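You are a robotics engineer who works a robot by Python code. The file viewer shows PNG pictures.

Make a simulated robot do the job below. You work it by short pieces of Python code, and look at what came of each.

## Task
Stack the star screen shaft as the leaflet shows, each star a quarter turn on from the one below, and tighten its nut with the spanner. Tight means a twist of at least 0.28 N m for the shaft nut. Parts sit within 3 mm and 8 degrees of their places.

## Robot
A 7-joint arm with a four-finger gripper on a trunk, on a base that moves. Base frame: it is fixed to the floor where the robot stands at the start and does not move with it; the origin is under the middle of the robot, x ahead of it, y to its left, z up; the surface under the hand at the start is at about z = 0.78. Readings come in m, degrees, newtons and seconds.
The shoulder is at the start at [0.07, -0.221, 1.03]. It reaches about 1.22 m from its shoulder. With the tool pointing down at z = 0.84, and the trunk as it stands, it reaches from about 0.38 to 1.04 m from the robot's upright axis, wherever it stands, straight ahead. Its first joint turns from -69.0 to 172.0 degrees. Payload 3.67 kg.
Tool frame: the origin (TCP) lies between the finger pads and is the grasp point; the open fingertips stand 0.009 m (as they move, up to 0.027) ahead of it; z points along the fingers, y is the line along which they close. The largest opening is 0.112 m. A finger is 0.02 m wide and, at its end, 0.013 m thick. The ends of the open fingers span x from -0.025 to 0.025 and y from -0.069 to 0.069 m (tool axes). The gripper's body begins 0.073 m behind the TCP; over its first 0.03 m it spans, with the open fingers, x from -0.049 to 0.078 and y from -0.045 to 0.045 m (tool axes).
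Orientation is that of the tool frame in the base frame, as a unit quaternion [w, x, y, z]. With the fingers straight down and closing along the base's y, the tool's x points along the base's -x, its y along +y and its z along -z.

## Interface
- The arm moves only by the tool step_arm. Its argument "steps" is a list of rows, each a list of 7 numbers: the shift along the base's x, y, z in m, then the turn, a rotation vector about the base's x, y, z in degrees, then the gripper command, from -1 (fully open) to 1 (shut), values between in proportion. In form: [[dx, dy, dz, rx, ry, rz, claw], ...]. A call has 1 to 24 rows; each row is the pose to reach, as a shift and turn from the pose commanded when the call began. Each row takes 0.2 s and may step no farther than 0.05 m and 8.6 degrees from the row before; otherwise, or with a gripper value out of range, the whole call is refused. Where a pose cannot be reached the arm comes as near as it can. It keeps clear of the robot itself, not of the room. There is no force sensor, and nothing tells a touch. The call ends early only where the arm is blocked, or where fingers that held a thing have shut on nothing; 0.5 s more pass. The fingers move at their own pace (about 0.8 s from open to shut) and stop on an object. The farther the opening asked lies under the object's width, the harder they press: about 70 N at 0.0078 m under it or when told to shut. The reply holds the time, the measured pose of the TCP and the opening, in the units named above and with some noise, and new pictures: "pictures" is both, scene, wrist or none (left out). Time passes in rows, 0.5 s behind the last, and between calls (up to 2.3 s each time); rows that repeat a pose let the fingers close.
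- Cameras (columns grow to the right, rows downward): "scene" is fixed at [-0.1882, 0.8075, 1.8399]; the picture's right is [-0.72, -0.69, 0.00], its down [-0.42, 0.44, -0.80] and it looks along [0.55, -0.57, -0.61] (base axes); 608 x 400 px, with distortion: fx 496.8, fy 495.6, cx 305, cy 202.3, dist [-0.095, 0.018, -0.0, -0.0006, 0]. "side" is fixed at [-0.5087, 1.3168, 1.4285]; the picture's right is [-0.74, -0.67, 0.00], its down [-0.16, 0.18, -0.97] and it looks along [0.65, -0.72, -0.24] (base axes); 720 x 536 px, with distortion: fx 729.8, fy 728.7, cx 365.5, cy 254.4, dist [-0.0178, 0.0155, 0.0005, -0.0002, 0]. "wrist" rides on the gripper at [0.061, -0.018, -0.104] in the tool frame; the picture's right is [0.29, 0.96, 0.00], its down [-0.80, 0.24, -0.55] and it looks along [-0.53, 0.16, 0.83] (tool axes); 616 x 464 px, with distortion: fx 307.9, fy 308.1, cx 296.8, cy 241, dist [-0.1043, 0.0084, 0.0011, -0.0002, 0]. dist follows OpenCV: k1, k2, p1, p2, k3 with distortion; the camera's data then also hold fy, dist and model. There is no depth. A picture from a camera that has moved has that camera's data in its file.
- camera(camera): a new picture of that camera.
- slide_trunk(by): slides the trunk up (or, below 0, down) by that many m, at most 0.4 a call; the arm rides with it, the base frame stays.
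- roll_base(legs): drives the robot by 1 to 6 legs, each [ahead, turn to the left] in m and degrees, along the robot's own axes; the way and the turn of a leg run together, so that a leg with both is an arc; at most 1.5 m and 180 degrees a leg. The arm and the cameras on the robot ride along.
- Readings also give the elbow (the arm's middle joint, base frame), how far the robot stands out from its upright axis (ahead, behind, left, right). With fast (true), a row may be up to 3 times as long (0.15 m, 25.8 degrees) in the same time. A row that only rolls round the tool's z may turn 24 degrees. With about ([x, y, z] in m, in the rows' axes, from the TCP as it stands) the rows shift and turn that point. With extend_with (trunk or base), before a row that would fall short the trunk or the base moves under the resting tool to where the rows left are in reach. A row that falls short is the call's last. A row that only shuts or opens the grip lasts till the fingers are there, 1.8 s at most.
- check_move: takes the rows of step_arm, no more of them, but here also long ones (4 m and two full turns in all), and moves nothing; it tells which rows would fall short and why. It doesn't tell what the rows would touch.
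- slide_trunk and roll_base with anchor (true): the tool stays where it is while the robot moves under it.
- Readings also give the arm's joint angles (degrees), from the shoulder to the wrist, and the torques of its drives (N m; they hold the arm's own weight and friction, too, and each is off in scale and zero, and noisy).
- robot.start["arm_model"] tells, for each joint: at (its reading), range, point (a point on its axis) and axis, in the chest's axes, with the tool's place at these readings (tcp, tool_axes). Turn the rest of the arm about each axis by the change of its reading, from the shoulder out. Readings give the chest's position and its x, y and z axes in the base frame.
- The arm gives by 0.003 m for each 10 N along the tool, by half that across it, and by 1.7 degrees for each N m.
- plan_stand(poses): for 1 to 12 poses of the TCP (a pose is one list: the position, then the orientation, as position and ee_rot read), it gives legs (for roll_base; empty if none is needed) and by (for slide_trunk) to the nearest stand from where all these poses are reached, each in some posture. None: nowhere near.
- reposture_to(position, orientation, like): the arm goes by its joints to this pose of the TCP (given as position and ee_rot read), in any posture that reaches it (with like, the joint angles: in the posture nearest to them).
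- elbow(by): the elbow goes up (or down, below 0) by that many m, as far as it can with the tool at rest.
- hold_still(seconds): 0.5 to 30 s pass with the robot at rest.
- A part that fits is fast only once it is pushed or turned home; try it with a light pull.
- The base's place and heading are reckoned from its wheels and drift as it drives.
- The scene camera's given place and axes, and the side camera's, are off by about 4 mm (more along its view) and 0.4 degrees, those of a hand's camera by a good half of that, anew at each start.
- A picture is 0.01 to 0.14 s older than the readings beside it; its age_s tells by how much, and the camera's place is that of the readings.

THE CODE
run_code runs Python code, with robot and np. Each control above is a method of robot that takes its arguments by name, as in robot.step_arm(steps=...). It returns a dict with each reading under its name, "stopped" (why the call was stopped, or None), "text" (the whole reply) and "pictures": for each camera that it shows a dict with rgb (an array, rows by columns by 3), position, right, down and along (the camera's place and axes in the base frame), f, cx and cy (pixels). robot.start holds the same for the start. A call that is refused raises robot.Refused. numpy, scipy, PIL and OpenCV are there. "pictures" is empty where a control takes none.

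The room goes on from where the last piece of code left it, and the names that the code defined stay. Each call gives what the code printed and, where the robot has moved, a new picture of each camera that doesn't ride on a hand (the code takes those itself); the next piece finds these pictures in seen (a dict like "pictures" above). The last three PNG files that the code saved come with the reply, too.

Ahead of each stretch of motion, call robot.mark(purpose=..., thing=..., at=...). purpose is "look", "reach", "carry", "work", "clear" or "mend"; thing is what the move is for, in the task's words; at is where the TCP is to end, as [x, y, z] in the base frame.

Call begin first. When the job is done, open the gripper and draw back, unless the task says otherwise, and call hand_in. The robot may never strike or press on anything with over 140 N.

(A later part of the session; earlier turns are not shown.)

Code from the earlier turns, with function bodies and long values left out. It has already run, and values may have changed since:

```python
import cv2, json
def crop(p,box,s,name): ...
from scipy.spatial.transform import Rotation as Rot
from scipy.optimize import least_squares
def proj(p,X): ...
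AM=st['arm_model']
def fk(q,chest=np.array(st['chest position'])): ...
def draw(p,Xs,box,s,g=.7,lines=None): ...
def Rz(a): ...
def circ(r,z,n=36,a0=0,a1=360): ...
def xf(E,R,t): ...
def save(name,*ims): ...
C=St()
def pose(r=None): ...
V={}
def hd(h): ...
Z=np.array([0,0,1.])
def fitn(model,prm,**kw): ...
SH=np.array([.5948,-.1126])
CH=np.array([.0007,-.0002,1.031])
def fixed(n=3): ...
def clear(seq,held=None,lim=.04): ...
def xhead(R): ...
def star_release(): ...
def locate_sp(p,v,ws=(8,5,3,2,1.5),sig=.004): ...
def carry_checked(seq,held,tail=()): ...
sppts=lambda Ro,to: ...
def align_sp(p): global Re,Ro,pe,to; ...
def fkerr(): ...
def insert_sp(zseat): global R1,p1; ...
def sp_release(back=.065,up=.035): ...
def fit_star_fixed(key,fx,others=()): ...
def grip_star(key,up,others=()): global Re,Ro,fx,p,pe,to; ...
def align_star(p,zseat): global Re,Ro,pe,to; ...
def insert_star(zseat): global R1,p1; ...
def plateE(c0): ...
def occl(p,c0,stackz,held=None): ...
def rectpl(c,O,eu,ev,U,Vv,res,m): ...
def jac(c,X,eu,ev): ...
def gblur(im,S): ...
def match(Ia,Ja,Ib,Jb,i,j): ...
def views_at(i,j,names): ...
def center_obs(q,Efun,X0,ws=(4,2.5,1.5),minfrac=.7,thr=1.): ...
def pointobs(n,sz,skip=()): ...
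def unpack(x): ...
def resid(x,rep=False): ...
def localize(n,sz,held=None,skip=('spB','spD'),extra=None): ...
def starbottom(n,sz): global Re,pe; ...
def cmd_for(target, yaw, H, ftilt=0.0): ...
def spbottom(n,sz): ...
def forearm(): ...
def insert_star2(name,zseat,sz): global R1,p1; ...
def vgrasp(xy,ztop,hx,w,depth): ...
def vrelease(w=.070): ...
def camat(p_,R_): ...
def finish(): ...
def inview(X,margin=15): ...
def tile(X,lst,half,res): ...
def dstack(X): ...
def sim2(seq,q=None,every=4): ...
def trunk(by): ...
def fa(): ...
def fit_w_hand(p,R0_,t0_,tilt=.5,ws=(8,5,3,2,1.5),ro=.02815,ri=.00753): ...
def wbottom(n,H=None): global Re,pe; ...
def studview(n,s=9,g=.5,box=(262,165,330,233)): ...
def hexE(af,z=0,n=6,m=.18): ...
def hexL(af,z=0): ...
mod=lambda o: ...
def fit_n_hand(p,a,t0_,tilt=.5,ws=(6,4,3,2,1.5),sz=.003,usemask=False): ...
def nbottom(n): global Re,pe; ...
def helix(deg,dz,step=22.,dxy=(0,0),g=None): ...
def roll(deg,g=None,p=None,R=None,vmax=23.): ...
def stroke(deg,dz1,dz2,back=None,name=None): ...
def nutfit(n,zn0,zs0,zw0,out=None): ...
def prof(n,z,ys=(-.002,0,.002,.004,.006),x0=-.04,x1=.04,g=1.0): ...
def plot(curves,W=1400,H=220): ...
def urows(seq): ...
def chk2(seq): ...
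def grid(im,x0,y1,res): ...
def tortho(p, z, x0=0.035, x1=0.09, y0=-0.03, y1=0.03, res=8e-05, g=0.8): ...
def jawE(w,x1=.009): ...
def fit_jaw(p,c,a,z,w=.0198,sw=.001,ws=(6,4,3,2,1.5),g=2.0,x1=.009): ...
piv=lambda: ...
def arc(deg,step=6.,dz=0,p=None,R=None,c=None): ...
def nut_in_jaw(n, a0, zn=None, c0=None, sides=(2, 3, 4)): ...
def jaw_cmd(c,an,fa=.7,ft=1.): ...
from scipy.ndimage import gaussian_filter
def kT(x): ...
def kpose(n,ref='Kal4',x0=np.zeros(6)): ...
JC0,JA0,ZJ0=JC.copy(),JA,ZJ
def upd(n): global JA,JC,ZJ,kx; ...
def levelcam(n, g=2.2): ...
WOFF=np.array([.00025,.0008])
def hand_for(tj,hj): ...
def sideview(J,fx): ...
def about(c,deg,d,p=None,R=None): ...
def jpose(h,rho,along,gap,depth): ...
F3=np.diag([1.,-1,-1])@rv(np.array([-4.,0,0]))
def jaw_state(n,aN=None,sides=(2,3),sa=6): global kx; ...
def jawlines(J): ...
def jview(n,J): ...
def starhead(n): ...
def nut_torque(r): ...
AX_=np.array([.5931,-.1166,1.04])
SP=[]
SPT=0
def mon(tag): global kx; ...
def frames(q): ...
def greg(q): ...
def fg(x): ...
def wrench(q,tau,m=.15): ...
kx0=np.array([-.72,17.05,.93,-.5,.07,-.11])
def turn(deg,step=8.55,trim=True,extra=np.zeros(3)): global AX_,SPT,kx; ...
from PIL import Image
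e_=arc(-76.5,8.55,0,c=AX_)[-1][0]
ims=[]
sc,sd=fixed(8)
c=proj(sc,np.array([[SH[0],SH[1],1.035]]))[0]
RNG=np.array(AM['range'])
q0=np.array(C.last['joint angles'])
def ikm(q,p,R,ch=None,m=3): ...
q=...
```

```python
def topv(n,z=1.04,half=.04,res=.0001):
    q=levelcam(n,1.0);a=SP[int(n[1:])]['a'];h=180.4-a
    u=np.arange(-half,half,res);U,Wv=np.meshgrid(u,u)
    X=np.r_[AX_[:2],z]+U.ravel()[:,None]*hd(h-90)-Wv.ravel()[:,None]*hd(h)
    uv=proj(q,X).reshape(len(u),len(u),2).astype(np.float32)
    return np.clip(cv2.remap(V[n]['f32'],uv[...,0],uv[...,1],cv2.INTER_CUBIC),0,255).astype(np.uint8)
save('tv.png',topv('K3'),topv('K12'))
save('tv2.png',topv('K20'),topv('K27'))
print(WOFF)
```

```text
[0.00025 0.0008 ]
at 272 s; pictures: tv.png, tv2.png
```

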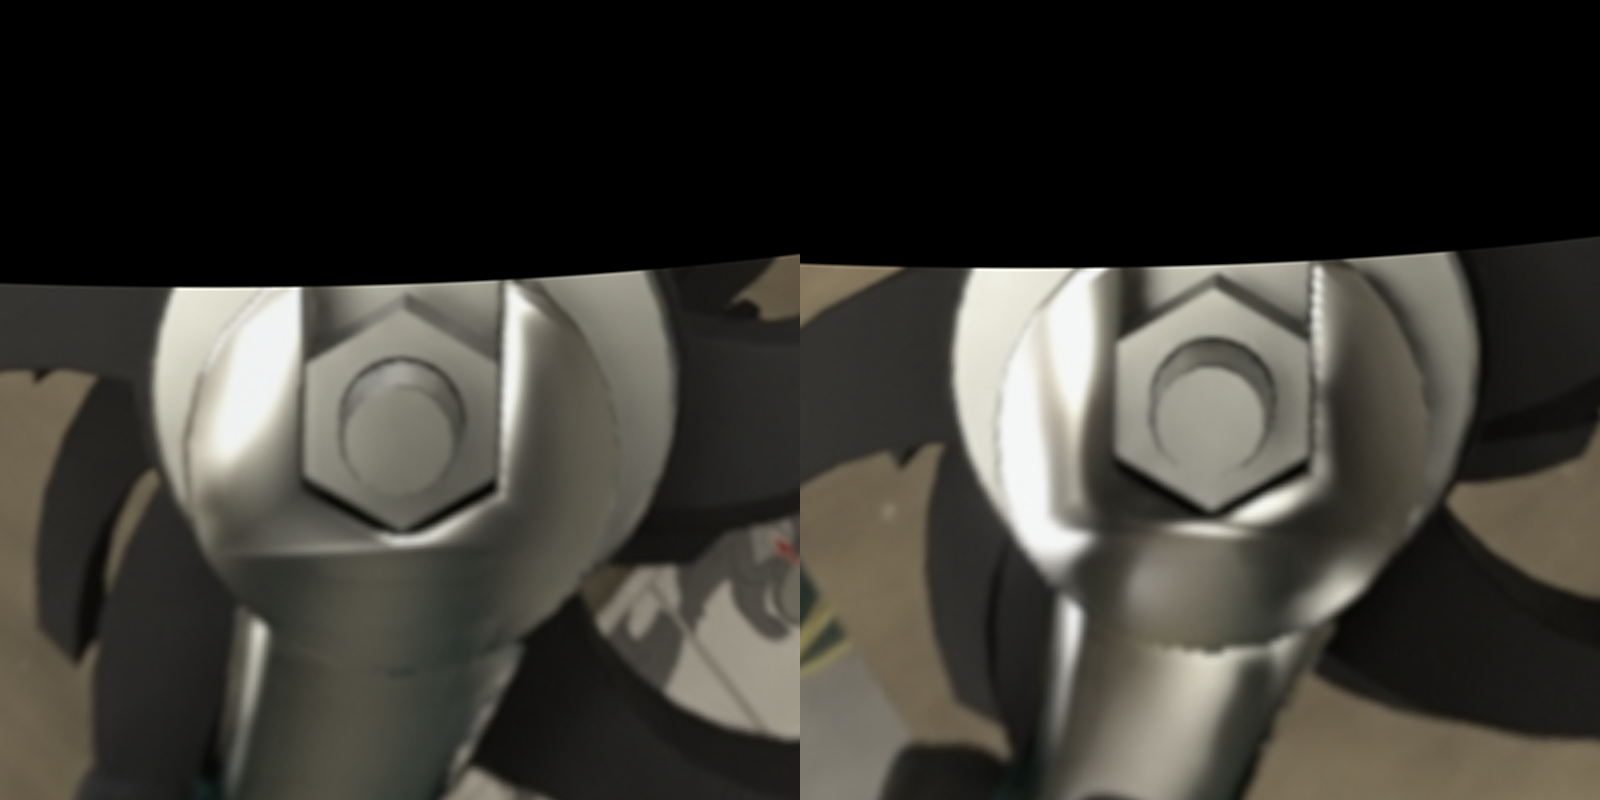

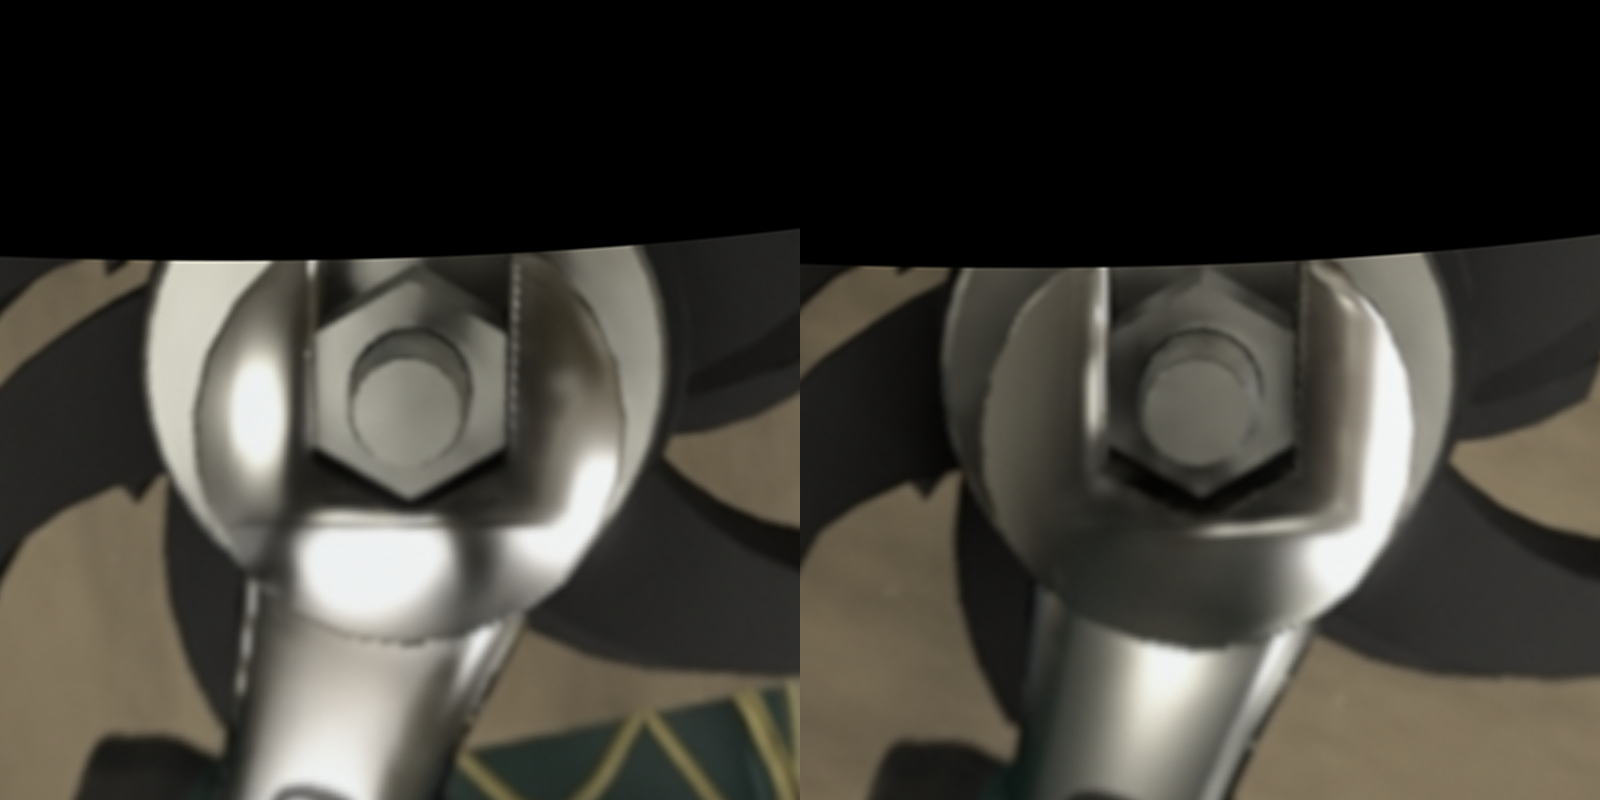

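```python
import io,contextlib
def hexedges(af,ks,z=0,n=9):
    L=hexL(af,z);o=[]
    for k in ks:
        a,b=L[k],L[k+1];t=np.linspace(.18,.82,n)[:,None];d=(b-a)/np.linalg.norm(b-a);o.append(np.c_[a+t*(b-a),np.tile(d,(n,1))])
    return np.vstack(o)
def nutcam(n,g=1.6):
    p=V[n];q=levelcam(n,g);R_,t_=kT(kx0);Rj=p['cR']@R_@Rz(JA0)@F3;tj=p['cp']+p['cR']@(R_@np.r_[JC0,ZJ0]+t_)
    return q,Rj,tj,np.degrees(np.arctan2(Rj[1,0],Rj[0,0]))
GP=[];e0=np.array([.0015,0,.0005]);ims=[]
for i in range(len(SP)):
    n='K%d'%i;q,Rj,tj,h=nutcam(n);Rn=Rz(h)
    Ew=np.vstack([circ(.028,0,20,75,118),circ(.028,0,20,243,285)])
    def parts(o):
        c=tj+Rn@o['e'];Ra=Rn@Rz(o['a'])
        return [xf(hexedges(o['af'],(0,2,3,5)),Ra,c),xf(hexedges(o['af'],(0,5),-o['hn']),Ra,c),xf(circ(o['rs'],0,30),Rn,c+Rn@np.r_[o['s'],.007]),xf(Ew*np.r_[[o['rw']/.028]*3,1,1,1],Rn,c+Rn@np.r_[o['w'],-.011])]
    with contextlib.redirect_stdout(io.StringIO()) as f_:
        o=fitn(lambda o:[(q,E) for E in parts(o)],dict(e=(e0,[.001,.001,.00001]),a=(0,2),af=(.019,.0003),hn=(.006,.002),rs=(.00495,.0001),s=(np.zeros(2),.0005),rw=(.028,.0005),w=((Rn.T@np.r_[WOFF,0])[:2],.001)),ws=(2,1.5,1.2),thr=1.,quiet=True)
    e0=o['e'];cv_=Rn.T@(q['position']-tj)-o['e'];GP.append((SP[i]['a'],h,o,cv_))
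    print(SP[i]['a'],round(h),{k:(np.round(v*(1 if k=='a' else 1e3),2)).tolist() for k,v in o.items()},(cv_*1e3).round(1))
    if i in (3,12,20,27): ims.append(draw(q,[E[:,:3] for E in parts(o)],np.array([245,0,440,110]),5))
Image.fromarray(np.vstack([np.hstack(ims[:2]),np.hstack(ims[2:])])).save('g.png')
```

```text
0 -180 {'e': [1.57, 0.07, 0.5], 'a': -0.64, 'af': 18.27, 'hn': 6.18, 'rs': 5.03, 's': [-0.06, -0.16], 'rw': 28.53, 'w': [-0.41, -0.8]} [ 32.4  -5.8 107.8]
34 146 {'e': [1.91, -0.1, 0.5], 'a': -0.68, 'af': 19.28, 'hn': 0.07, 'rs': 4.89, 's': [0.09, -0.06], 'rw': 28.46, 'w': [-0.29, -0.82]} [ 32.   -5.7 107.8]
42.5 138 {'e': [1.97, -0.09, 0.5], 'a': -0.58, 'af': 19.28, 'hn': 0.08, 'rs': 4.93, 's': [0.04, -0.06], 'rw': 28.52, 'w': [-0.37, -0.82]} [ 32.   -5.7 107.8]
51.0 129 {'e': [2.13, -0.13, 0.5], 'a': -0.36, 'af': 19.23, 'hn': 0.08, 'rs': 4.94, 's': [0.14, -0.04], 'rw': 28.58, 'w': [0.01, -0.79]} [ 31.8  -5.6 107.8]
59.5 121 {'e': [2.18, -0.09, 0.5], 'a': -0.87, 'af': 19.24, 'hn': 9.42, 'rs': 4.92, 's': [0.07, -0.06], 'rw': 28.42, 'w': [-0.16, -0.72]} [ 31.8  -5.7 107.8]
68.0 112 {'e': [2.27, -0.04, 0.5], 'a': -0.69, 'af': 19.34, 'hn': 0.07, 'rs': 4.96, 's': [-0.0, -0.12], 'rw': 28.27, 'w': [0.43, -0.33]} [ 31.7  -5.7 107.8]
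76.5 104 {'e': [2.72, -0.07, 0.5], 'a': -0.75, 'af': 19.27, 'hn': 0.08, 'rs': 5.09, 's': [-0.16, 0.0], 'rw': 28.19, 'w': [0.68, -0.14]} [ 31.2  -5.7 107.8]
85.0 95 {'e': [2.8, -0.12, 0.5], 'a': -0.17, 'af': 19.21, 'hn': 9.08, 'rs': 4.89, 's': [0.14, -0.07], 'rw': 28.16, 'w': [0.74, -0.01]} [ 31.2  -5.7 107.8]
93.5 87 {'e': [3.11, -0.12, 0.5], 'a': -0.49, 'af': 19.17, 'hn': 0.08, 'rs': 5.09, 's': [-0.15, -0.04], 'rw': 28.11, 'w': [0.65, 0.1]} [ 30.9  -5.7 107.8]
102.0 78 {'e': [3.36, -0.09, 0.5], 'a': -0.59, 'af': 19.31, 'hn': 0.08, 'rs': 4.91, 's': [0.12, -0.1], 'rw': 28.27, 'w': [0.75, 0.28]} [ 30.6  -5.7 107.8]
110.5 70 {'e': [2.82, -0.08, 0.5], 'a': -0.5, 'af': 19.32, 'hn': 8.93, 'rs': 4.96, 's': [0.1, -0.03], 'rw': 28.1, 'w': [0.56, 0.59]} [ 31.1  -5.7 107.8]
119.0 61 {'e': [3.07, 0.04, 0.5], 'a': -1.19, 'af': 19.18, 'hn': 7.0, 'rs': 4.85, 's': [0.33, -0.35], 'rw': 28.78, 'w': [2.16, -0.06]} [ 30.9  -5.8 107.8]
127.5 53 {'e': [3.19, -0.15, 0.5], 'a': -0.01, 'af': 17.73, 'hn': 9.18, 'rs': 5.16, 's': [-0.38, -0.1], 'rw': 27.98, 'w': [2.05, 0.64]} [ 30.8  -5.6 107.8]
136.0 44 {'e': [3.57, -0.52, 0.5], 'a': -0.63, 'af': 19.29, 'hn': 0.2, 'rs': 5.01, 's': [-0.38, 0.8], 'rw': 28.43, 'w': [1.21, 0.65]} [ 30.4  -5.3 107.8]
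144.5 36 {'e': [3.86, -0.34, 0.5], 'a': -0.72, 'af': 18.66, 'hn': 7.27, 'rs': 5.0, 's': [0.22, -0.34], 'rw': 28.01, 'w': [-0.25, -0.01]} [ 30.1  -5.4 107.8]
153.0 27 {'e': [3.94, -0.46, 0.5], 'a': -0.08, 'af': 18.68, 'hn': 8.4, 'rs': 5.13, 's': [0.06, -0.0], 'rw': 28.25, 'w': [-0.54, 0.37]} [ 30.   -5.3 107.8]
161.5 19 {'e': [3.66, -0.61, 0.5], 'a': -0.17, 'af': 19.22, 'hn': 9.51, 'rs': 5.08, 's': [0.49, 0.03], 'rw': 28.24, 'w': [-0.6, 0.57]} [ 30.3  -5.2 107.8]
170.0 10 {'e': [3.98, -0.55, 0.5], 'a': -0.16, 'af': 18.78, 'hn': 0.05, 'rs': 5.04, 's': [0.21, -0.16], 'rw': 27.89, 'w': [-1.91, 0.8]} [ 30.   -5.2 107.8]
178.5 2 {'e': [3.97, -0.55, 0.5], 'a': -0.12, 'af': 18.72, 'hn': 9.84, 'rs': 4.93, 's': [0.25, -0.33], 'rw': 27.95, 'w': [-2.09, 0.92]} [ 30.   -5.2 107.8]
187.0 -7 {'e': [3.96, -0.6, 0.5], 'a': -0.66, 'af': 18.76, 'hn': 9.53, 'rs': 5.08, 's': [0.16, -0.06], 'rw': 27.69, 'w': [-2.25, 0.63]} [ 30.   -5.2 107.8]
195.5 -15 {'e': [4.45, -0.56, 0.5], 'a': -0.29, 'af': 18.59, 'hn': 6.07, 'rs': 4.92, 's': [-0.6, -0.3], 'rw': 27.71, 'w': [-2.31, 0.9]} [ 29.5  -5.2 107.8]
204.0 -24 {'e': [4.79, -0.56, 0.5], 'a': -0.08, 'af': 18.68, 'hn': 7.78, 'rs': 5.16, 's': [0.15, -0.01], 'rw': 28.08, 'w': [-0.38, 1.09]} [ 29.2  -5.2 107.8]
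212.5 -32 {'e': [4.63, -0.62, 0.5], 'a': -1.0, 'af': 18.32, 'hn': 9.62, 'rs': 5.08, 's': [0.24, 0.15], 'rw': 27.96, 'w': [-0.21, 0.94]} [ 29.3  -5.2 107.8]
221.0 -41 {'e': [4.26, -0.58, 0.5], 'a': -0.01, 'af': 19.12, 'hn': 9.55, 'rs': 5.17, 's': [0.65, 0.17], 'rw': 28.04, 'w': [0.0, 0.89]} [ 29.7  -5.2 107.8]
229.5 -49 {'e': [4.25, -0.65, 0.5], 'a': 0.47, 'af': 18.91, 'hn': 6.4, 'rs': 5.09, 's': [-0.29, 0.01], 'rw': 28.09, 'w': [0.06, 0.88]} [ 29.7  -5.1 107.8]
238.0 -58 {'e': [4.41, -0.59, 0.5], 'a': -0.32, 'af': 18.59, 'hn': 8.48, 'rs': 4.96, 's': [-0.66, -0.35], 'rw': 27.14, 'w': [-2.91, 0.25]} [ 29.5  -5.2 107.8]
246.5 -66 {'e': [4.64, -0.62, 0.5], 'a': -0.04, 'af': 18.35, 'hn': 6.48, 'rs': 5.03, 's': [-0.65, -0.25], 'rw': 27.8, 'w': [-3.06, 0.98]} [ 29.3  -5.2 107.8]
255.0 -75 {'e': [4.64, -0.55, 0.5], 'a': 0.89, 'af': 18.99, 'hn': 9.53, 'rs': 4.96, 's': [0.45, -0.35], 'rw': 27.76, 'w': [-2.61, 0.89]} [ 29.3  -5.2 107.8]
at 272 s; pictures: g.png
```

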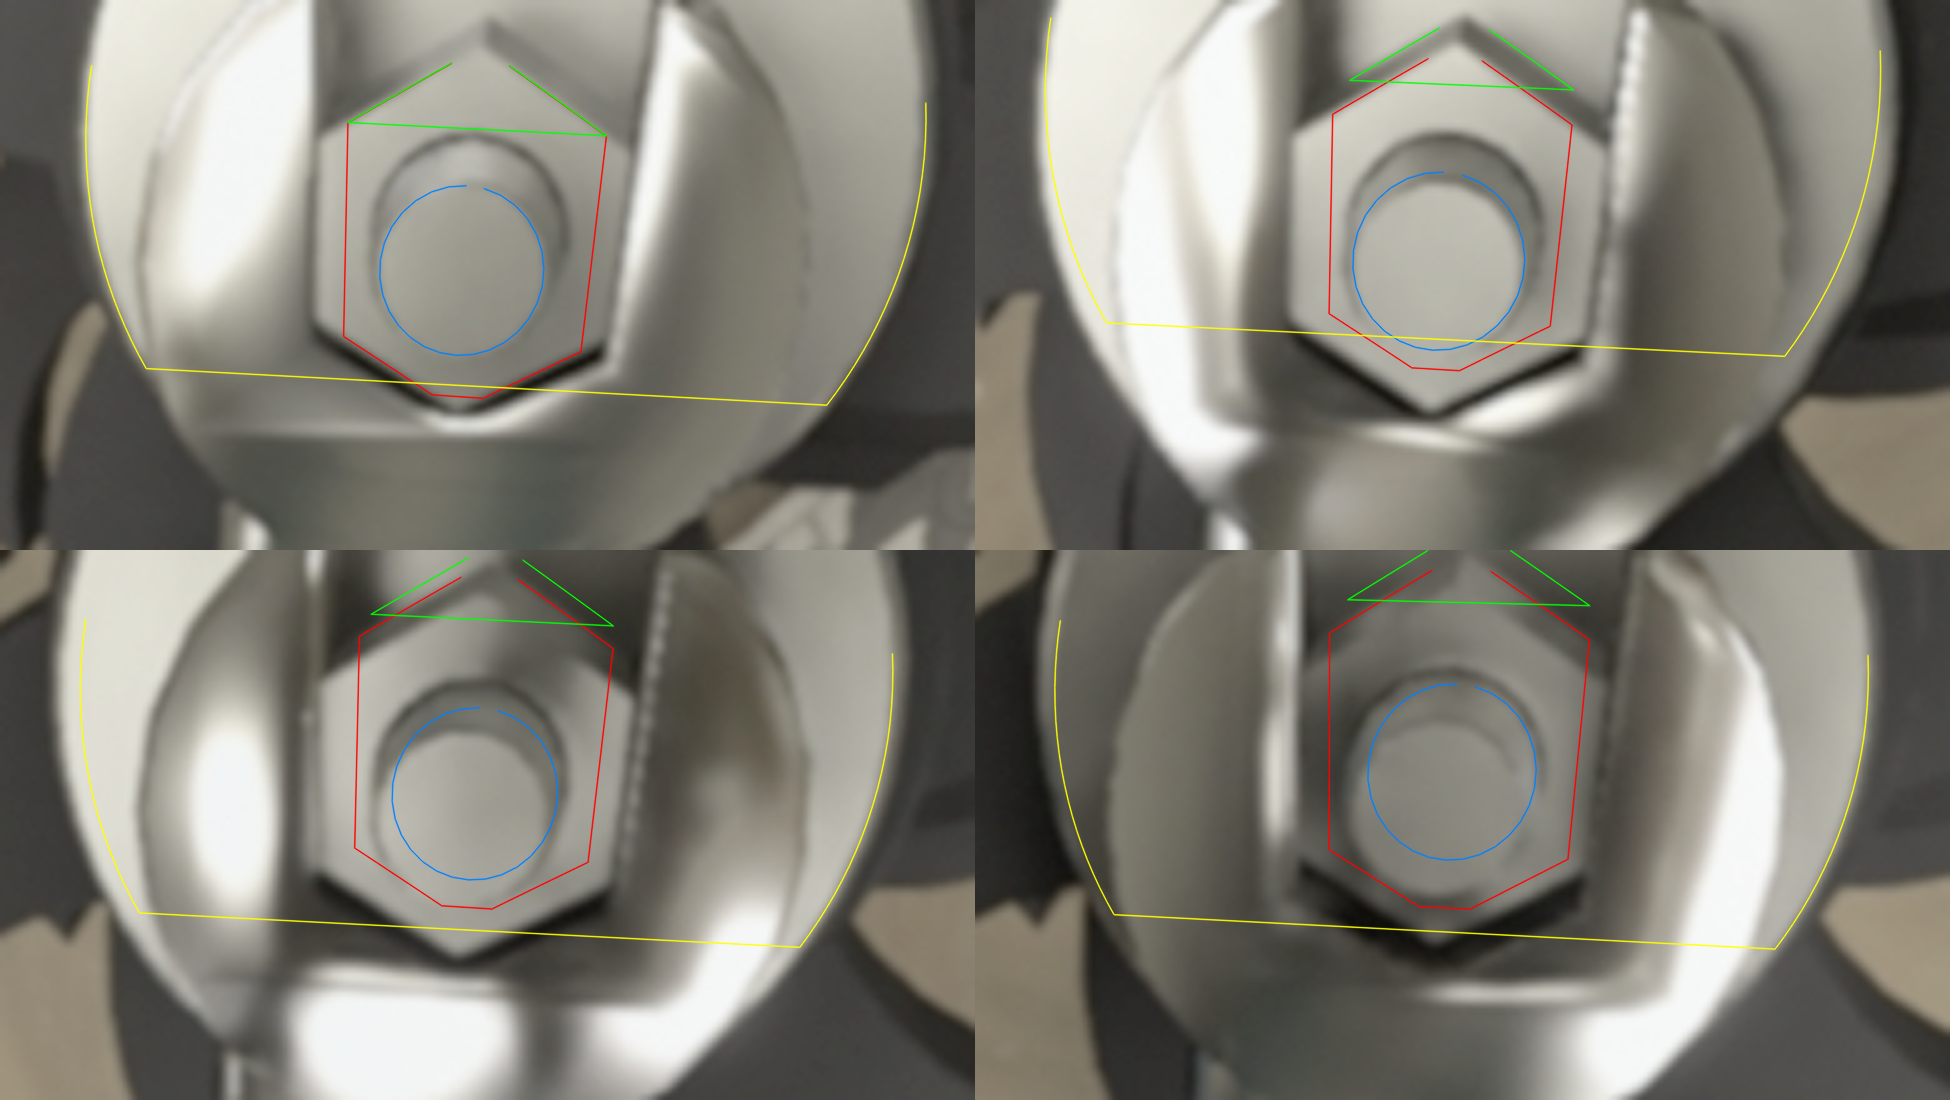

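```python
from scipy.ndimage import map_coordinates
GP=[];ims=[]
for i in range(len(SP)):
    n='K%d'%i;q,Rj,tj,h=nutcam(n);Rn=Rz(h);a_=SP[i]['a'];dz_=a_/360*.00175
    Ew=np.vstack([circ(.028,0,20,75,116),circ(.028,0,20,244,285)])
    def parts(o):
        c=tj+Rn@o['e'];Ra=Rn@Rz(o['a'])
        return [xf(hexedges(o['af'],(0,2,3,5)),Ra,c),xf(hexedges(.019,(0,5),-o['hn']),Ra,c),xf(circ(o['rs'],0,14,-60,60),Rn,c+o['hs']*Z),xf(Ew*np.r_[[o['rw']/.028]*3,1,1,1],Rn,c+Rn@np.r_[o['w'],-.0115+dz_])]
    o=dict(e=np.zeros(3),a=-.5,af=.0192,hn=.0095,rs=.00495,hs=.0065+dz_,rw=.0283,w=(Rn.T@np.r_[WOFF,0])[:2])
    g_=gaussian_filter(np.log(V[n]['f32'].mean(2)+10),.6);gy,gx=np.gradient(g_);best=(-1,)
    for ex in np.arange(.0005,.004,.00015):
        for ey in np.arange(-.0006,.0007,.00015):
            o['e']=np.array([ex,ey,.0005]);E=np.vstack(parts(o));uv=proj(q,E[:,:3]);t=proj(q,E[:,:3]+1e-4*E[:,3:])-uv;t/=np.linalg.norm(t,axis=1,keepdims=True)
            s_=np.sqrt(abs(map_coordinates(gx,uv[:,::-1].T,order=1)*t[:,1]-map_coordinates(gy,uv[:,::-1].T,order=1)*t[:,0])).sum()
            if s_>best[0]: best=(s_,o['e'].copy())
    with contextlib.redirect_stdout(io.StringIO()) as f_:
        o=fitn(lambda o:[(q,E) for E in parts(o)],dict(e=(best[1],[.001,.001,.00001]),a=(-.5,1),af=(.0192,.0003),hn=(.0095,.001),rs=(.00495,.00001),hs=(.0065+dz_,.001),rw=(.0283,.0005),w=(o['w'],.001)),ws=(1.2,1,1),thr=.7,quiet=True)
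    cv_=Rn.T@(q['position']-tj)-o['e'];GP.append((a_,h,o,cv_))
    print(a_,round(h),{k:(np.round(v*(1 if k=='a' else 1e3),2)).tolist() for k,v in o.items()},f_.getvalue().strip())
    if i in (3,12,20,27): ims.append(draw(q,[E[:,:3] for E in parts(o)],np.array([245,0,440,110]),5))
Image.fromarray(np.vstack([np.hstack(ims[:2]),np.hstack(ims[2:])])).save('g.png')
A_=[];b_=[]
for a_,h,o,cv_ in GP:
    Rn=Rz(h)[:2,:2];A_.append(np.c_[Rn.T,np.eye(2)]);b_.append(o['w'])
x_=np.linalg.lstsq(np.vstack(A_),np.concatenate(b_),rcond=None)[0];print(x_*1e3,'nut top above washer at K0',11.5+x_[2]*1e3/(31.5/107.8),(np.vstack(A_)@x_-np.concatenate(b_)).reshape(-1,2).std(0)*1e3)
```

```text
0 -180 {'e': [2.19, -0.03, 0.5], 'a': -0.91, 'af': 19.31, 'hn': 10.44, 'rs': 4.95, 'hs': 6.83, 'rw': 28.52, 'w': [-0.54, -0.86]} pts ['36/36:0.06', '18/18:0.04', '14/14:0.12', '39/40:0.14']
34 146 {'e': [1.92, -0.09, 0.5], 'a': -0.46, 'af': 19.28, 'hn': 10.41, 'rs': 4.95, 'hs': 7.07, 'rw': 28.54, 'w': [-0.29, -0.81]} pts ['36/36:0.05', '18/18:0.10', '14/14:0.18', '40/40:0.12']
42.5 138 {'e': [1.98, -0.07, 0.5], 'a': -0.4, 'af': 19.29, 'hn': 10.62, 'rs': 4.95, 'hs': 7.06, 'rw': 28.53, 'w': [0.09, -0.72]} pts ['36/36:0.05', '18/18:0.07', '14/14:0.16', '40/40:0.11']
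51.0 129 {'e': [2.14, -0.1, 0.5], 'a': -0.38, 'af': 19.24, 'hn': 10.6, 'rs': 4.95, 'hs': 6.86, 'rw': 28.59, 'w': [-0.23, -0.77]} pts ['36/36:0.06', '18/18:0.12', '14/14:0.24', '40/40:0.25']
59.5 121 {'e': [2.18, -0.1, 0.5], 'a': -0.79, 'af': 19.24, 'hn': 10.36, 'rs': 4.95, 'hs': 6.96, 'rw': 28.42, 'w': [0.15, -0.64]} pts ['36/36:0.04', '17/18:0.15', '14/14:0.15', '37/40:0.16']
68.0 112 {'e': [2.28, -0.05, 0.5], 'a': -0.61, 'af': 19.35, 'hn': 10.52, 'rs': 4.95, 'hs': 6.91, 'rw': 28.25, 'w': [0.44, -0.25]} pts ['36/36:0.04', '18/18:0.11', '13/14:0.25', '24/40:0.08']
76.5 104 {'e': [2.72, -0.09, 0.5], 'a': -0.5, 'af': 19.28, 'hn': 10.33, 'rs': 4.95, 'hs': 6.86, 'rw': 28.23, 'w': [0.69, -0.13]} pts ['36/36:0.05', '17/18:0.05', '14/14:0.23', '34/40:0.10']
85.0 95 {'e': [2.8, -0.13, 0.5], 'a': -0.24, 'af': 19.21, 'hn': 9.79, 'rs': 4.95, 'hs': 6.83, 'rw': 28.71, 'w': [0.71, -0.54]} pts ['36/36:0.04', '17/18:0.05', '14/14:0.15', '40/40:0.06']
93.5 87 {'e': [3.11, -0.13, 0.5], 'a': -0.42, 'af': 19.18, 'hn': 9.51, 'rs': 4.95, 'hs': 6.73, 'rw': 28.66, 'w': [0.69, -0.44]} pts ['36/36:0.04', '16/18:0.05', '14/14:0.10', '40/40:0.07']
102.0 78 {'e': [3.36, -0.1, 0.5], 'a': -0.47, 'af': 19.31, 'hn': 10.28, 'rs': 4.95, 'hs': 6.79, 'rw': 28.27, 'w': [0.78, 0.29]} pts ['36/36:0.05', '14/18:0.04', '14/14:0.12', '32/40:0.08']
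110.5 70 {'e': [2.82, -0.07, 0.5], 'a': -0.49, 'af': 19.33, 'hn': 9.96, 'rs': 4.95, 'hs': 6.67, 'rw': 28.43, 'w': [0.61, 0.23]} pts ['36/36:0.04', '16/18:0.03', '14/14:0.08', '24/40:0.04']
119.0 61 {'e': [4.28, -0.14, 0.5], 'a': -0.79, 'af': 19.23, 'hn': 9.88, 'rs': 4.95, 'hs': 6.9, 'rw': 28.76, 'w': [1.0, 0.11]} pts ['36/36:0.06', '10/18:0.06', '14/14:0.15', '39/40:0.14']
127.5 53 {'e': [2.25, -0.13, 0.5], 'a': -0.17, 'af': 19.33, 'hn': 10.29, 'rs': 4.95, 'hs': 6.82, 'rw': 28.53, 'w': [0.5, 0.57]} pts ['36/36:0.05', '18/18:0.06', '14/14:0.18', '35/40:0.14']
136.0 44 {'e': [1.92, -0.13, 0.5], 'a': -0.17, 'af': 19.31, 'hn': 10.42, 'rs': 4.95, 'hs': 6.82, 'rw': 28.55, 'w': [0.41, 0.7]} pts ['36/36:0.06', '12/18:0.14', '14/14:0.16', '36/40:0.11']
144.5 36 {'e': [1.91, -0.07, 0.5], 'a': -0.42, 'af': 19.32, 'hn': 10.04, 'rs': 4.95, 'hs': 6.79, 'rw': 28.54, 'w': [0.24, 0.73]} pts ['36/36:0.07', '16/18:0.27', '14/14:0.13', '40/40:0.14']
153.0 27 {'e': [1.89, -0.07, 0.5], 'a': -0.28, 'af': 19.31, 'hn': 10.32, 'rs': 4.95, 'hs': 7.11, 'rw': 28.53, 'w': [0.4, 0.84]} pts ['36/36:0.05', '18/18:0.13', '14/14:0.10', '36/40:0.06']
161.5 19 {'e': [1.93, -0.06, 0.5], 'a': -0.32, 'af': 19.35, 'hn': 10.31, 'rs': 4.95, 'hs': 7.0, 'rw': 28.53, 'w': [0.18, 0.92]} pts ['36/36:0.05', '18/18:0.05', '14/14:0.11', '35/40:0.07']
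170.0 10 {'e': [1.99, -0.08, 0.5], 'a': -0.32, 'af': 19.31, 'hn': 10.47, 'rs': 4.95, 'hs': 7.04, 'rw': 28.5, 'w': [0.12, 1.03]} pts ['35/36:0.05', '17/18:0.09', '14/14:0.09', '39/40:0.07']
178.5 2 {'e': [1.91, -0.09, 0.5], 'a': -0.12, 'af': 19.32, 'hn': 10.5, 'rs': 4.95, 'hs': 7.09, 'rw': 28.55, 'w': [-0.01, 1.15]} pts ['35/36:0.05', '18/18:0.09', '14/14:0.13', '40/40:0.08']
187.0 -7 {'e': [1.87, -0.11, 0.5], 'a': -0.29, 'af': 19.37, 'hn': 10.77, 'rs': 4.95, 'hs': 7.1, 'rw': 28.59, 'w': [-0.11, 1.15]} pts ['35/36:0.05', '18/18:0.07', '14/14:0.09', '40/40:0.06']
195.5 -15 {'e': [2.44, -0.14, 0.5], 'a': -0.03, 'af': 19.14, 'hn': 10.08, 'rs': 4.95, 'hs': 7.28, 'rw': 28.3, 'w': [-0.21, 1.16]} pts ['35/36:0.03', '18/18:0.07', '14/14:0.11', '40/40:0.06']
204.0 -24 {'e': [2.98, -0.18, 0.5], 'a': -0.17, 'af': 18.99, 'hn': 9.42, 'rs': 4.95, 'hs': 7.61, 'rw': 28.08, 'w': [-0.46, 1.14]} pts ['36/36:0.05', '15/18:0.08', '14/14:0.12', '40/40:0.07']
212.5 -32 {'e': [2.64, -0.18, 0.5], 'a': -0.49, 'af': 18.88, 'hn': 9.11, 'rs': 4.95, 'hs': 7.68, 'rw': 27.94, 'w': [-0.6, 1.04]} pts ['36/36:0.05', '18/18:0.07', '14/14:0.10', '40/40:0.05']
221.0 -41 {'e': [2.69, -0.2, 0.5], 'a': 0.22, 'af': 18.99, 'hn': 9.35, 'rs': 4.95, 'hs': 7.77, 'rw': 28.07, 'w': [-0.67, 1.07]} pts ['35/36:0.10', '18/18:0.05', '14/14:0.21', '40/40:0.08']
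229.5 -49 {'e': [2.52, -0.14, 0.5], 'a': 0.1, 'af': 18.99, 'hn': 9.58, 'rs': 4.95, 'hs': 6.55, 'rw': 28.05, 'w': [-0.7, 0.94]} pts ['36/36:0.06', '18/18:0.06', '14/14:0.23', '40/40:0.08']
238.0 -58 {'e': [2.49, -0.15, 0.5], 'a': -0.1, 'af': 18.98, 'hn': 9.59, 'rs': 4.95, 'hs': 8.85, 'rw': 28.34, 'w': [-0.77, 1.16]} pts ['34/36:0.08', '18/18:0.06', '14/14:0.28', '40/40:0.10']
246.5 -66 {'e': [2.72, -0.17, 0.5], 'a': -0.49, 'af': 18.84, 'hn': 8.96, 'rs': 4.95, 'hs': 8.27, 'rw': 28.19, 'w': [-0.9, 1.06]} pts ['36/36:0.09', '18/18:0.05', '13/14:0.40', '40/40:0.07']
255.0 -75 {'e': [3.16, -0.19, 0.5], 'a': 0.08, 'af': 18.79, 'hn': 8.67, 'rs': 4.95, 'hs': 8.25, 'rw': 28.1, 'w': [-0.85, 1.01]} pts ['36/36:0.06', '16/18:0.06', '14/14:0.19', '40/40:0.13']
[ 0.3614065   0.90526265 -0.32396838  0.20197699] nut top above washer at K0 10.3913082220602 [0.1583848  0.14969906]
at 272 s; pictures: g.png
```

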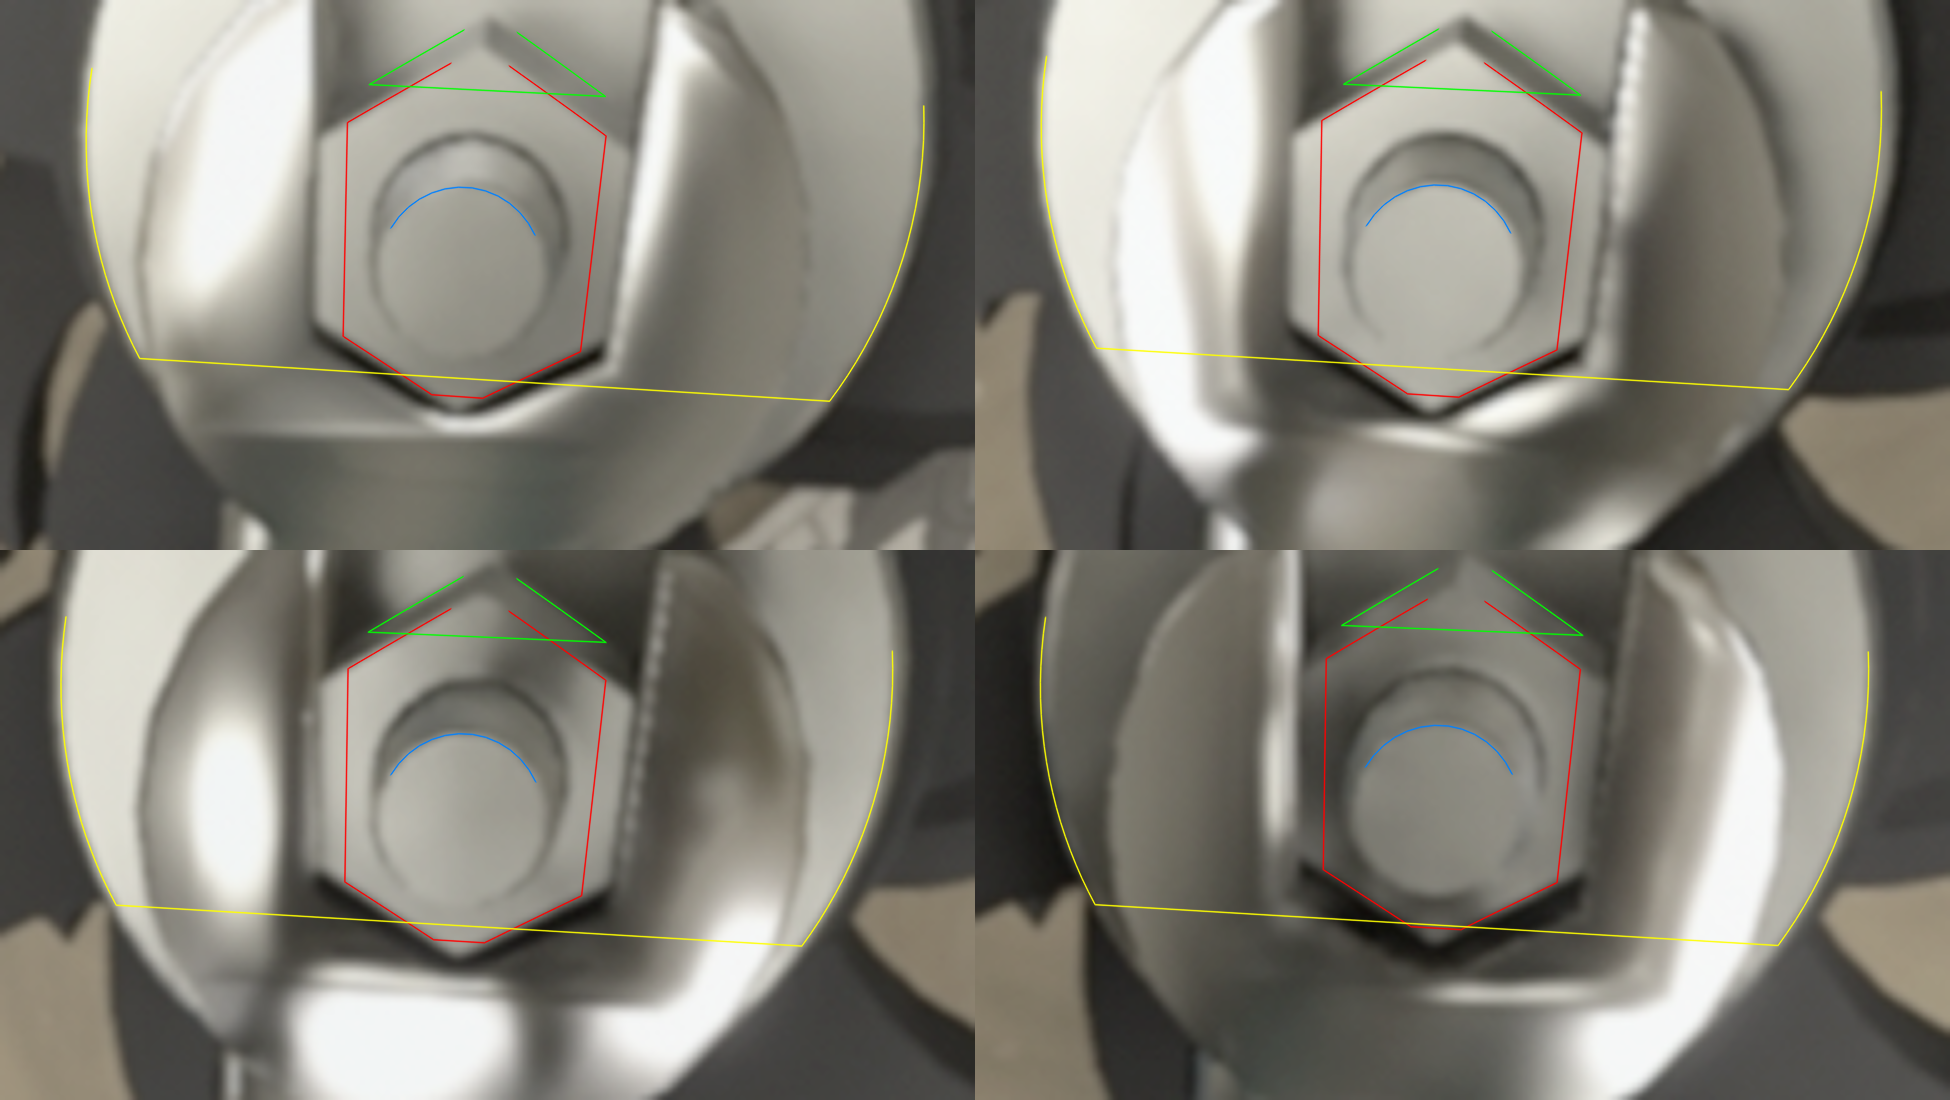

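```python
e_=arc(-25.5,8.55,0,c=AX_)[-1][0]
robot.mark(purpose='work',thing='shaft nut, with the spanner',at=[float(v) for v in e_])
for i in range(3):
    m_=turn(8.5,step=4.3);print(m_['q'],C.last['chest position'],((pose()[0]-C.p)*1e3).round(1))
    if m_['w'][3]>.35 or (m_['fz']+m_['ez'])/2>.65 or np.linalg.norm(m_['w'][:3])>8: break
crop(V['K%d'%(len(SP)-1)],(180,0,500,240),3,'k.png')
```

```text
turned 263.5 lag vis 0.95 read 0.34 fk 0.41 tau [30.22, -6.9, 10.33, -7.92, 0.35, -0.14, 0.34] in-hand [-0.76 20.58 -1.05] shift [ 0.4 -1.2  1. ] pts ['39/118:0.29'] w 0.0227 q7 163.9
     force, twist [-3.17 -2.91  2.07  0.02] axis [ 592.2 -115. ]
[142.5  30.   37.9 126.8 121.2  34.3 163.9] [0.0006, -0.0007, 1.2013] [-0.   2.3  1.2]
turned 272.0 lag vis 1.09 read 0.21 fk 0.15 tau [28.51, -4.44, 9.5, -9.71, 0.38, -0.66, 0.32] in-hand [-0.15 21.17  2.18] shift [ 0.4 -0.2  0.6] pts ['43/121:0.20'] w 0.0227 q7 166.8
     force, twist [-2.49 -0.23  1.58  0.04] axis [ 592.6 -114.6]
[147.5  22.7  30.8 126.7 128.7  26.4 166.8] [-0.0003, -0.0003, 1.2021] [0.  4.1 1.1]
turned 280.5 lag vis 1.27 read 0.58 fk 0.46 tau [28.98, -1.24, 6.25, -10.7, 0.35, -0.96, 0.44] in-hand [-0.7  20.61  0.58] shift [ 0.5 -0.2  0.9] pts ['47/123:0.24'] w 0.0227 q7 166.2
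     force, twist [-1.41 -0.01  1.86  0.25] axis [ 592.9 -114.6]
[151.4  15.4  25.1 126.6 139.2  20.2 166.2] [-0.0005, -0.0002, 1.2017] [-1.1  3.5  0.9]
at 275 s; pictures: scene, side, k.png
```

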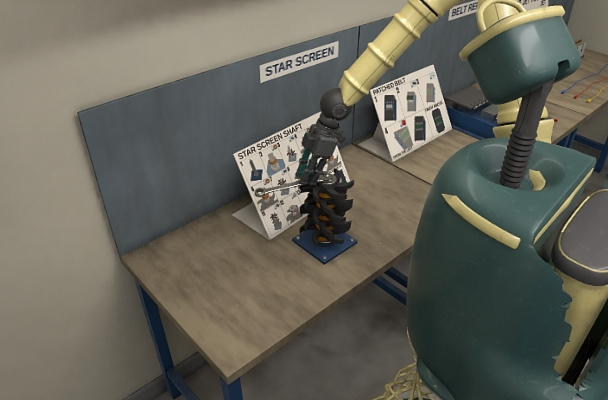

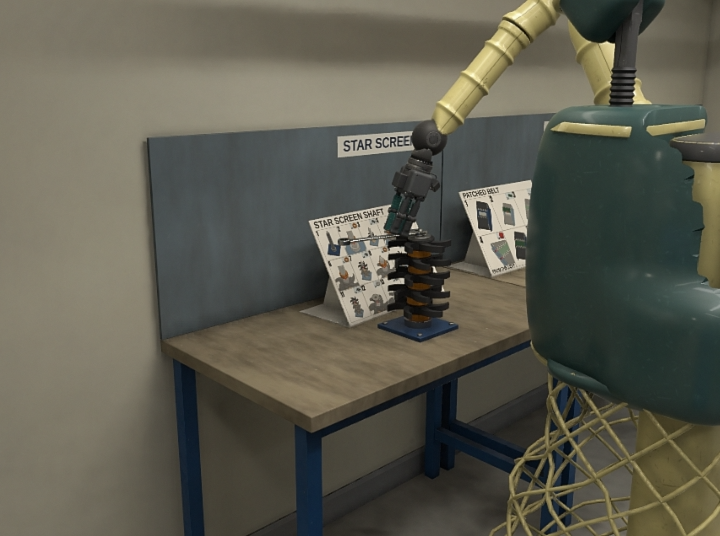

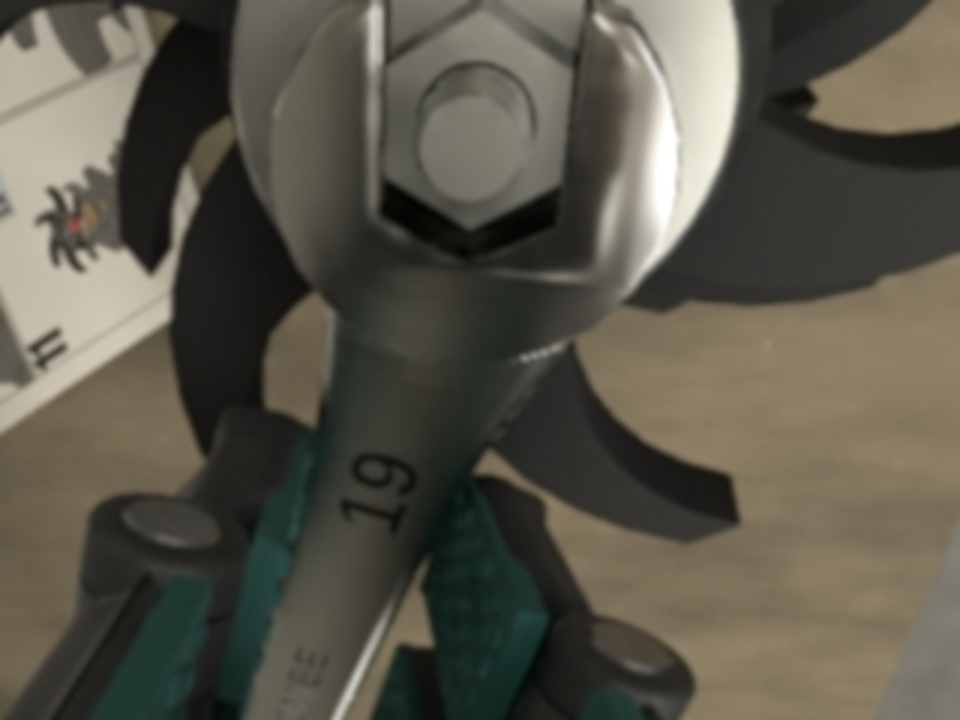

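```python
print(robot.check_move(steps=urows(arc(-30,2.5,0,c=AX_)))['text'])
robot.mark(purpose='work',thing='shaft nut, with the spanner',at=[float(v) for v in arc(-8.5,8.55,0,c=AX_)[-1][0]])
m_=turn(8.5,step=4.3,trim=False,extra=.0007*hd(180.4-SPT-4));print(m_['q'],C.last['chest position'],((pose()[0]-C.p)*1e3).round(1))
crop(V['K%d'%(len(SP)-1)],(180,0,500,240),3,'k.png')
```

```text
would fall short: row 12 (row 12: joint 5, 7 at its end (1 is at the shoulder); short by 0.002 m and 3.0 degrees; another posture of the arm reaches the last pose; with extend_with the robot looks for a place from which the rows are in reach)
turned 289.0 lag vis 0.90 read 0.14 fk 0.23 tau [28.01, 0.76, 5.07, -9.94, 0.44, -0.03, 0.34] in-hand [-0.77 20.6   0.45] shift [1.  0.4 1. ] pts ['44/120:0.25'] w 0.0227 q7 172.7
     force, twist [-4.69 -1.22  2.87  0.04] axis [ 592.7 -115.3]
[153.1  11.2  22.5 126.6 142.2  17.3 172.7] [0.0013, -0.0017, 1.2018] [1.4 5.  0.4]
at 275 s; pictures: scene, side, k.png
```

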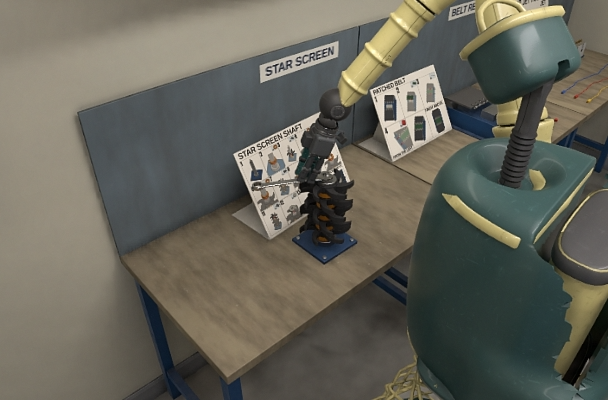

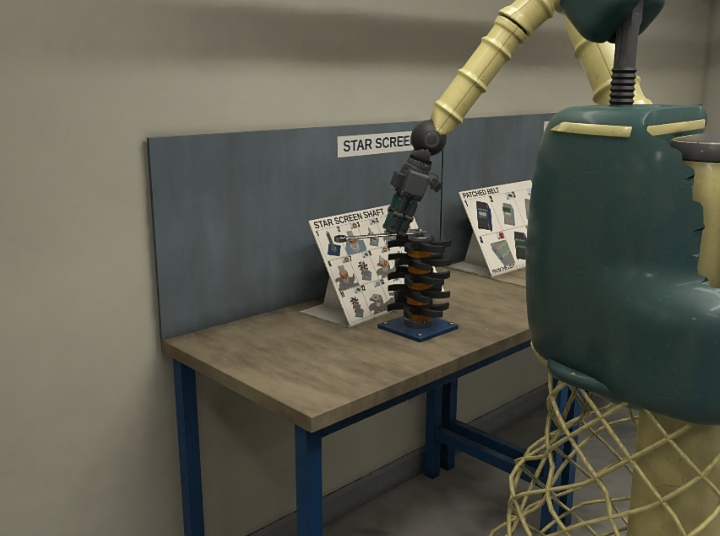

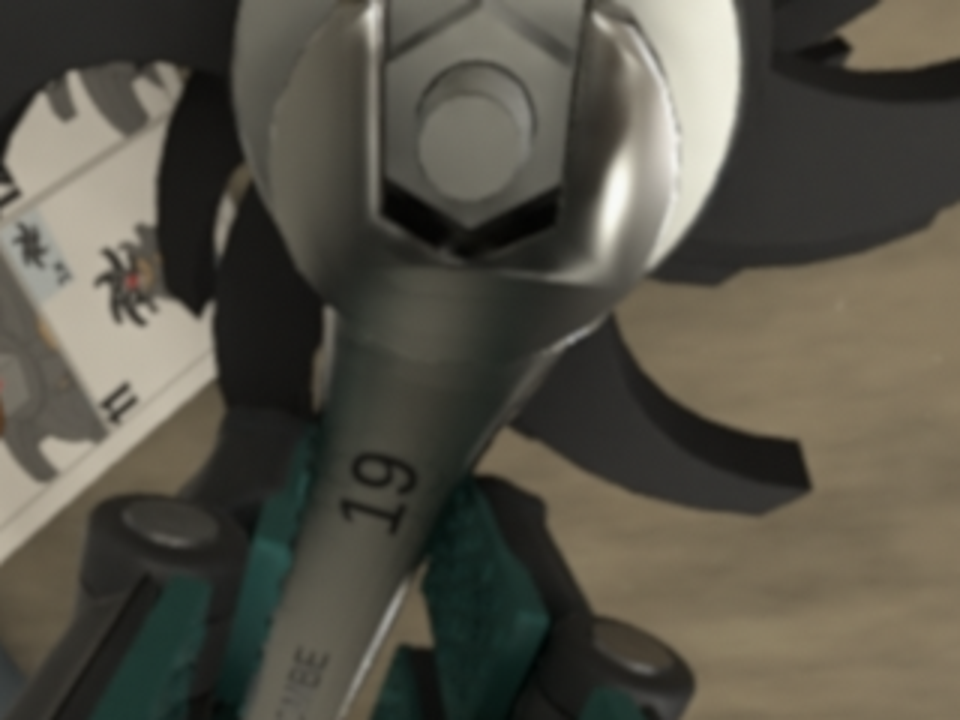

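```python
s_=arc(-16,4,0,c=AX_);h_=180.4-SPT-16
print(robot.check_move(steps=urows(s_+[(s_[-1][0]-d*hd(h_),s_[-1][1],1.) for d in (.01,.02,.03)]))['text'])
robot.mark(purpose='work',thing='shaft nut, with the spanner',at=[float(v) for v in arc(-8.5,8.55,0,c=AX_)[-1][0]])
m_=turn(8.5,step=4.3);print(m_['q'],C.last['chest position'],((pose()[0]-C.p)*1e3).round(1))
crop(V['K%d'%(len(SP)-1)],(180,0,500,240),3,'k.png')
```

```text
every row is in reach
turned 297.5 lag vis 1.25 read 0.09 fk 0.23 tau [28.67, 4.58, 2.76, -13.21, -0.11, -1.0, 0.16] in-hand [-0.72 20.69  0.44] shift [0.5 0.1 1.2] pts ['39/120:0.22'] w 0.0227 q7 173.4
     force, twist [ 0.54 -1.18  2.96  0.13] axis [ 593.2 -115.2]
[154.7   6.1  19.4 126.1 151.1  15.  173.4] [0.0001, -0.0005, 1.2016] [0.8 4.5 2. ]
at 276 s; pictures: scene, side, k.png
```

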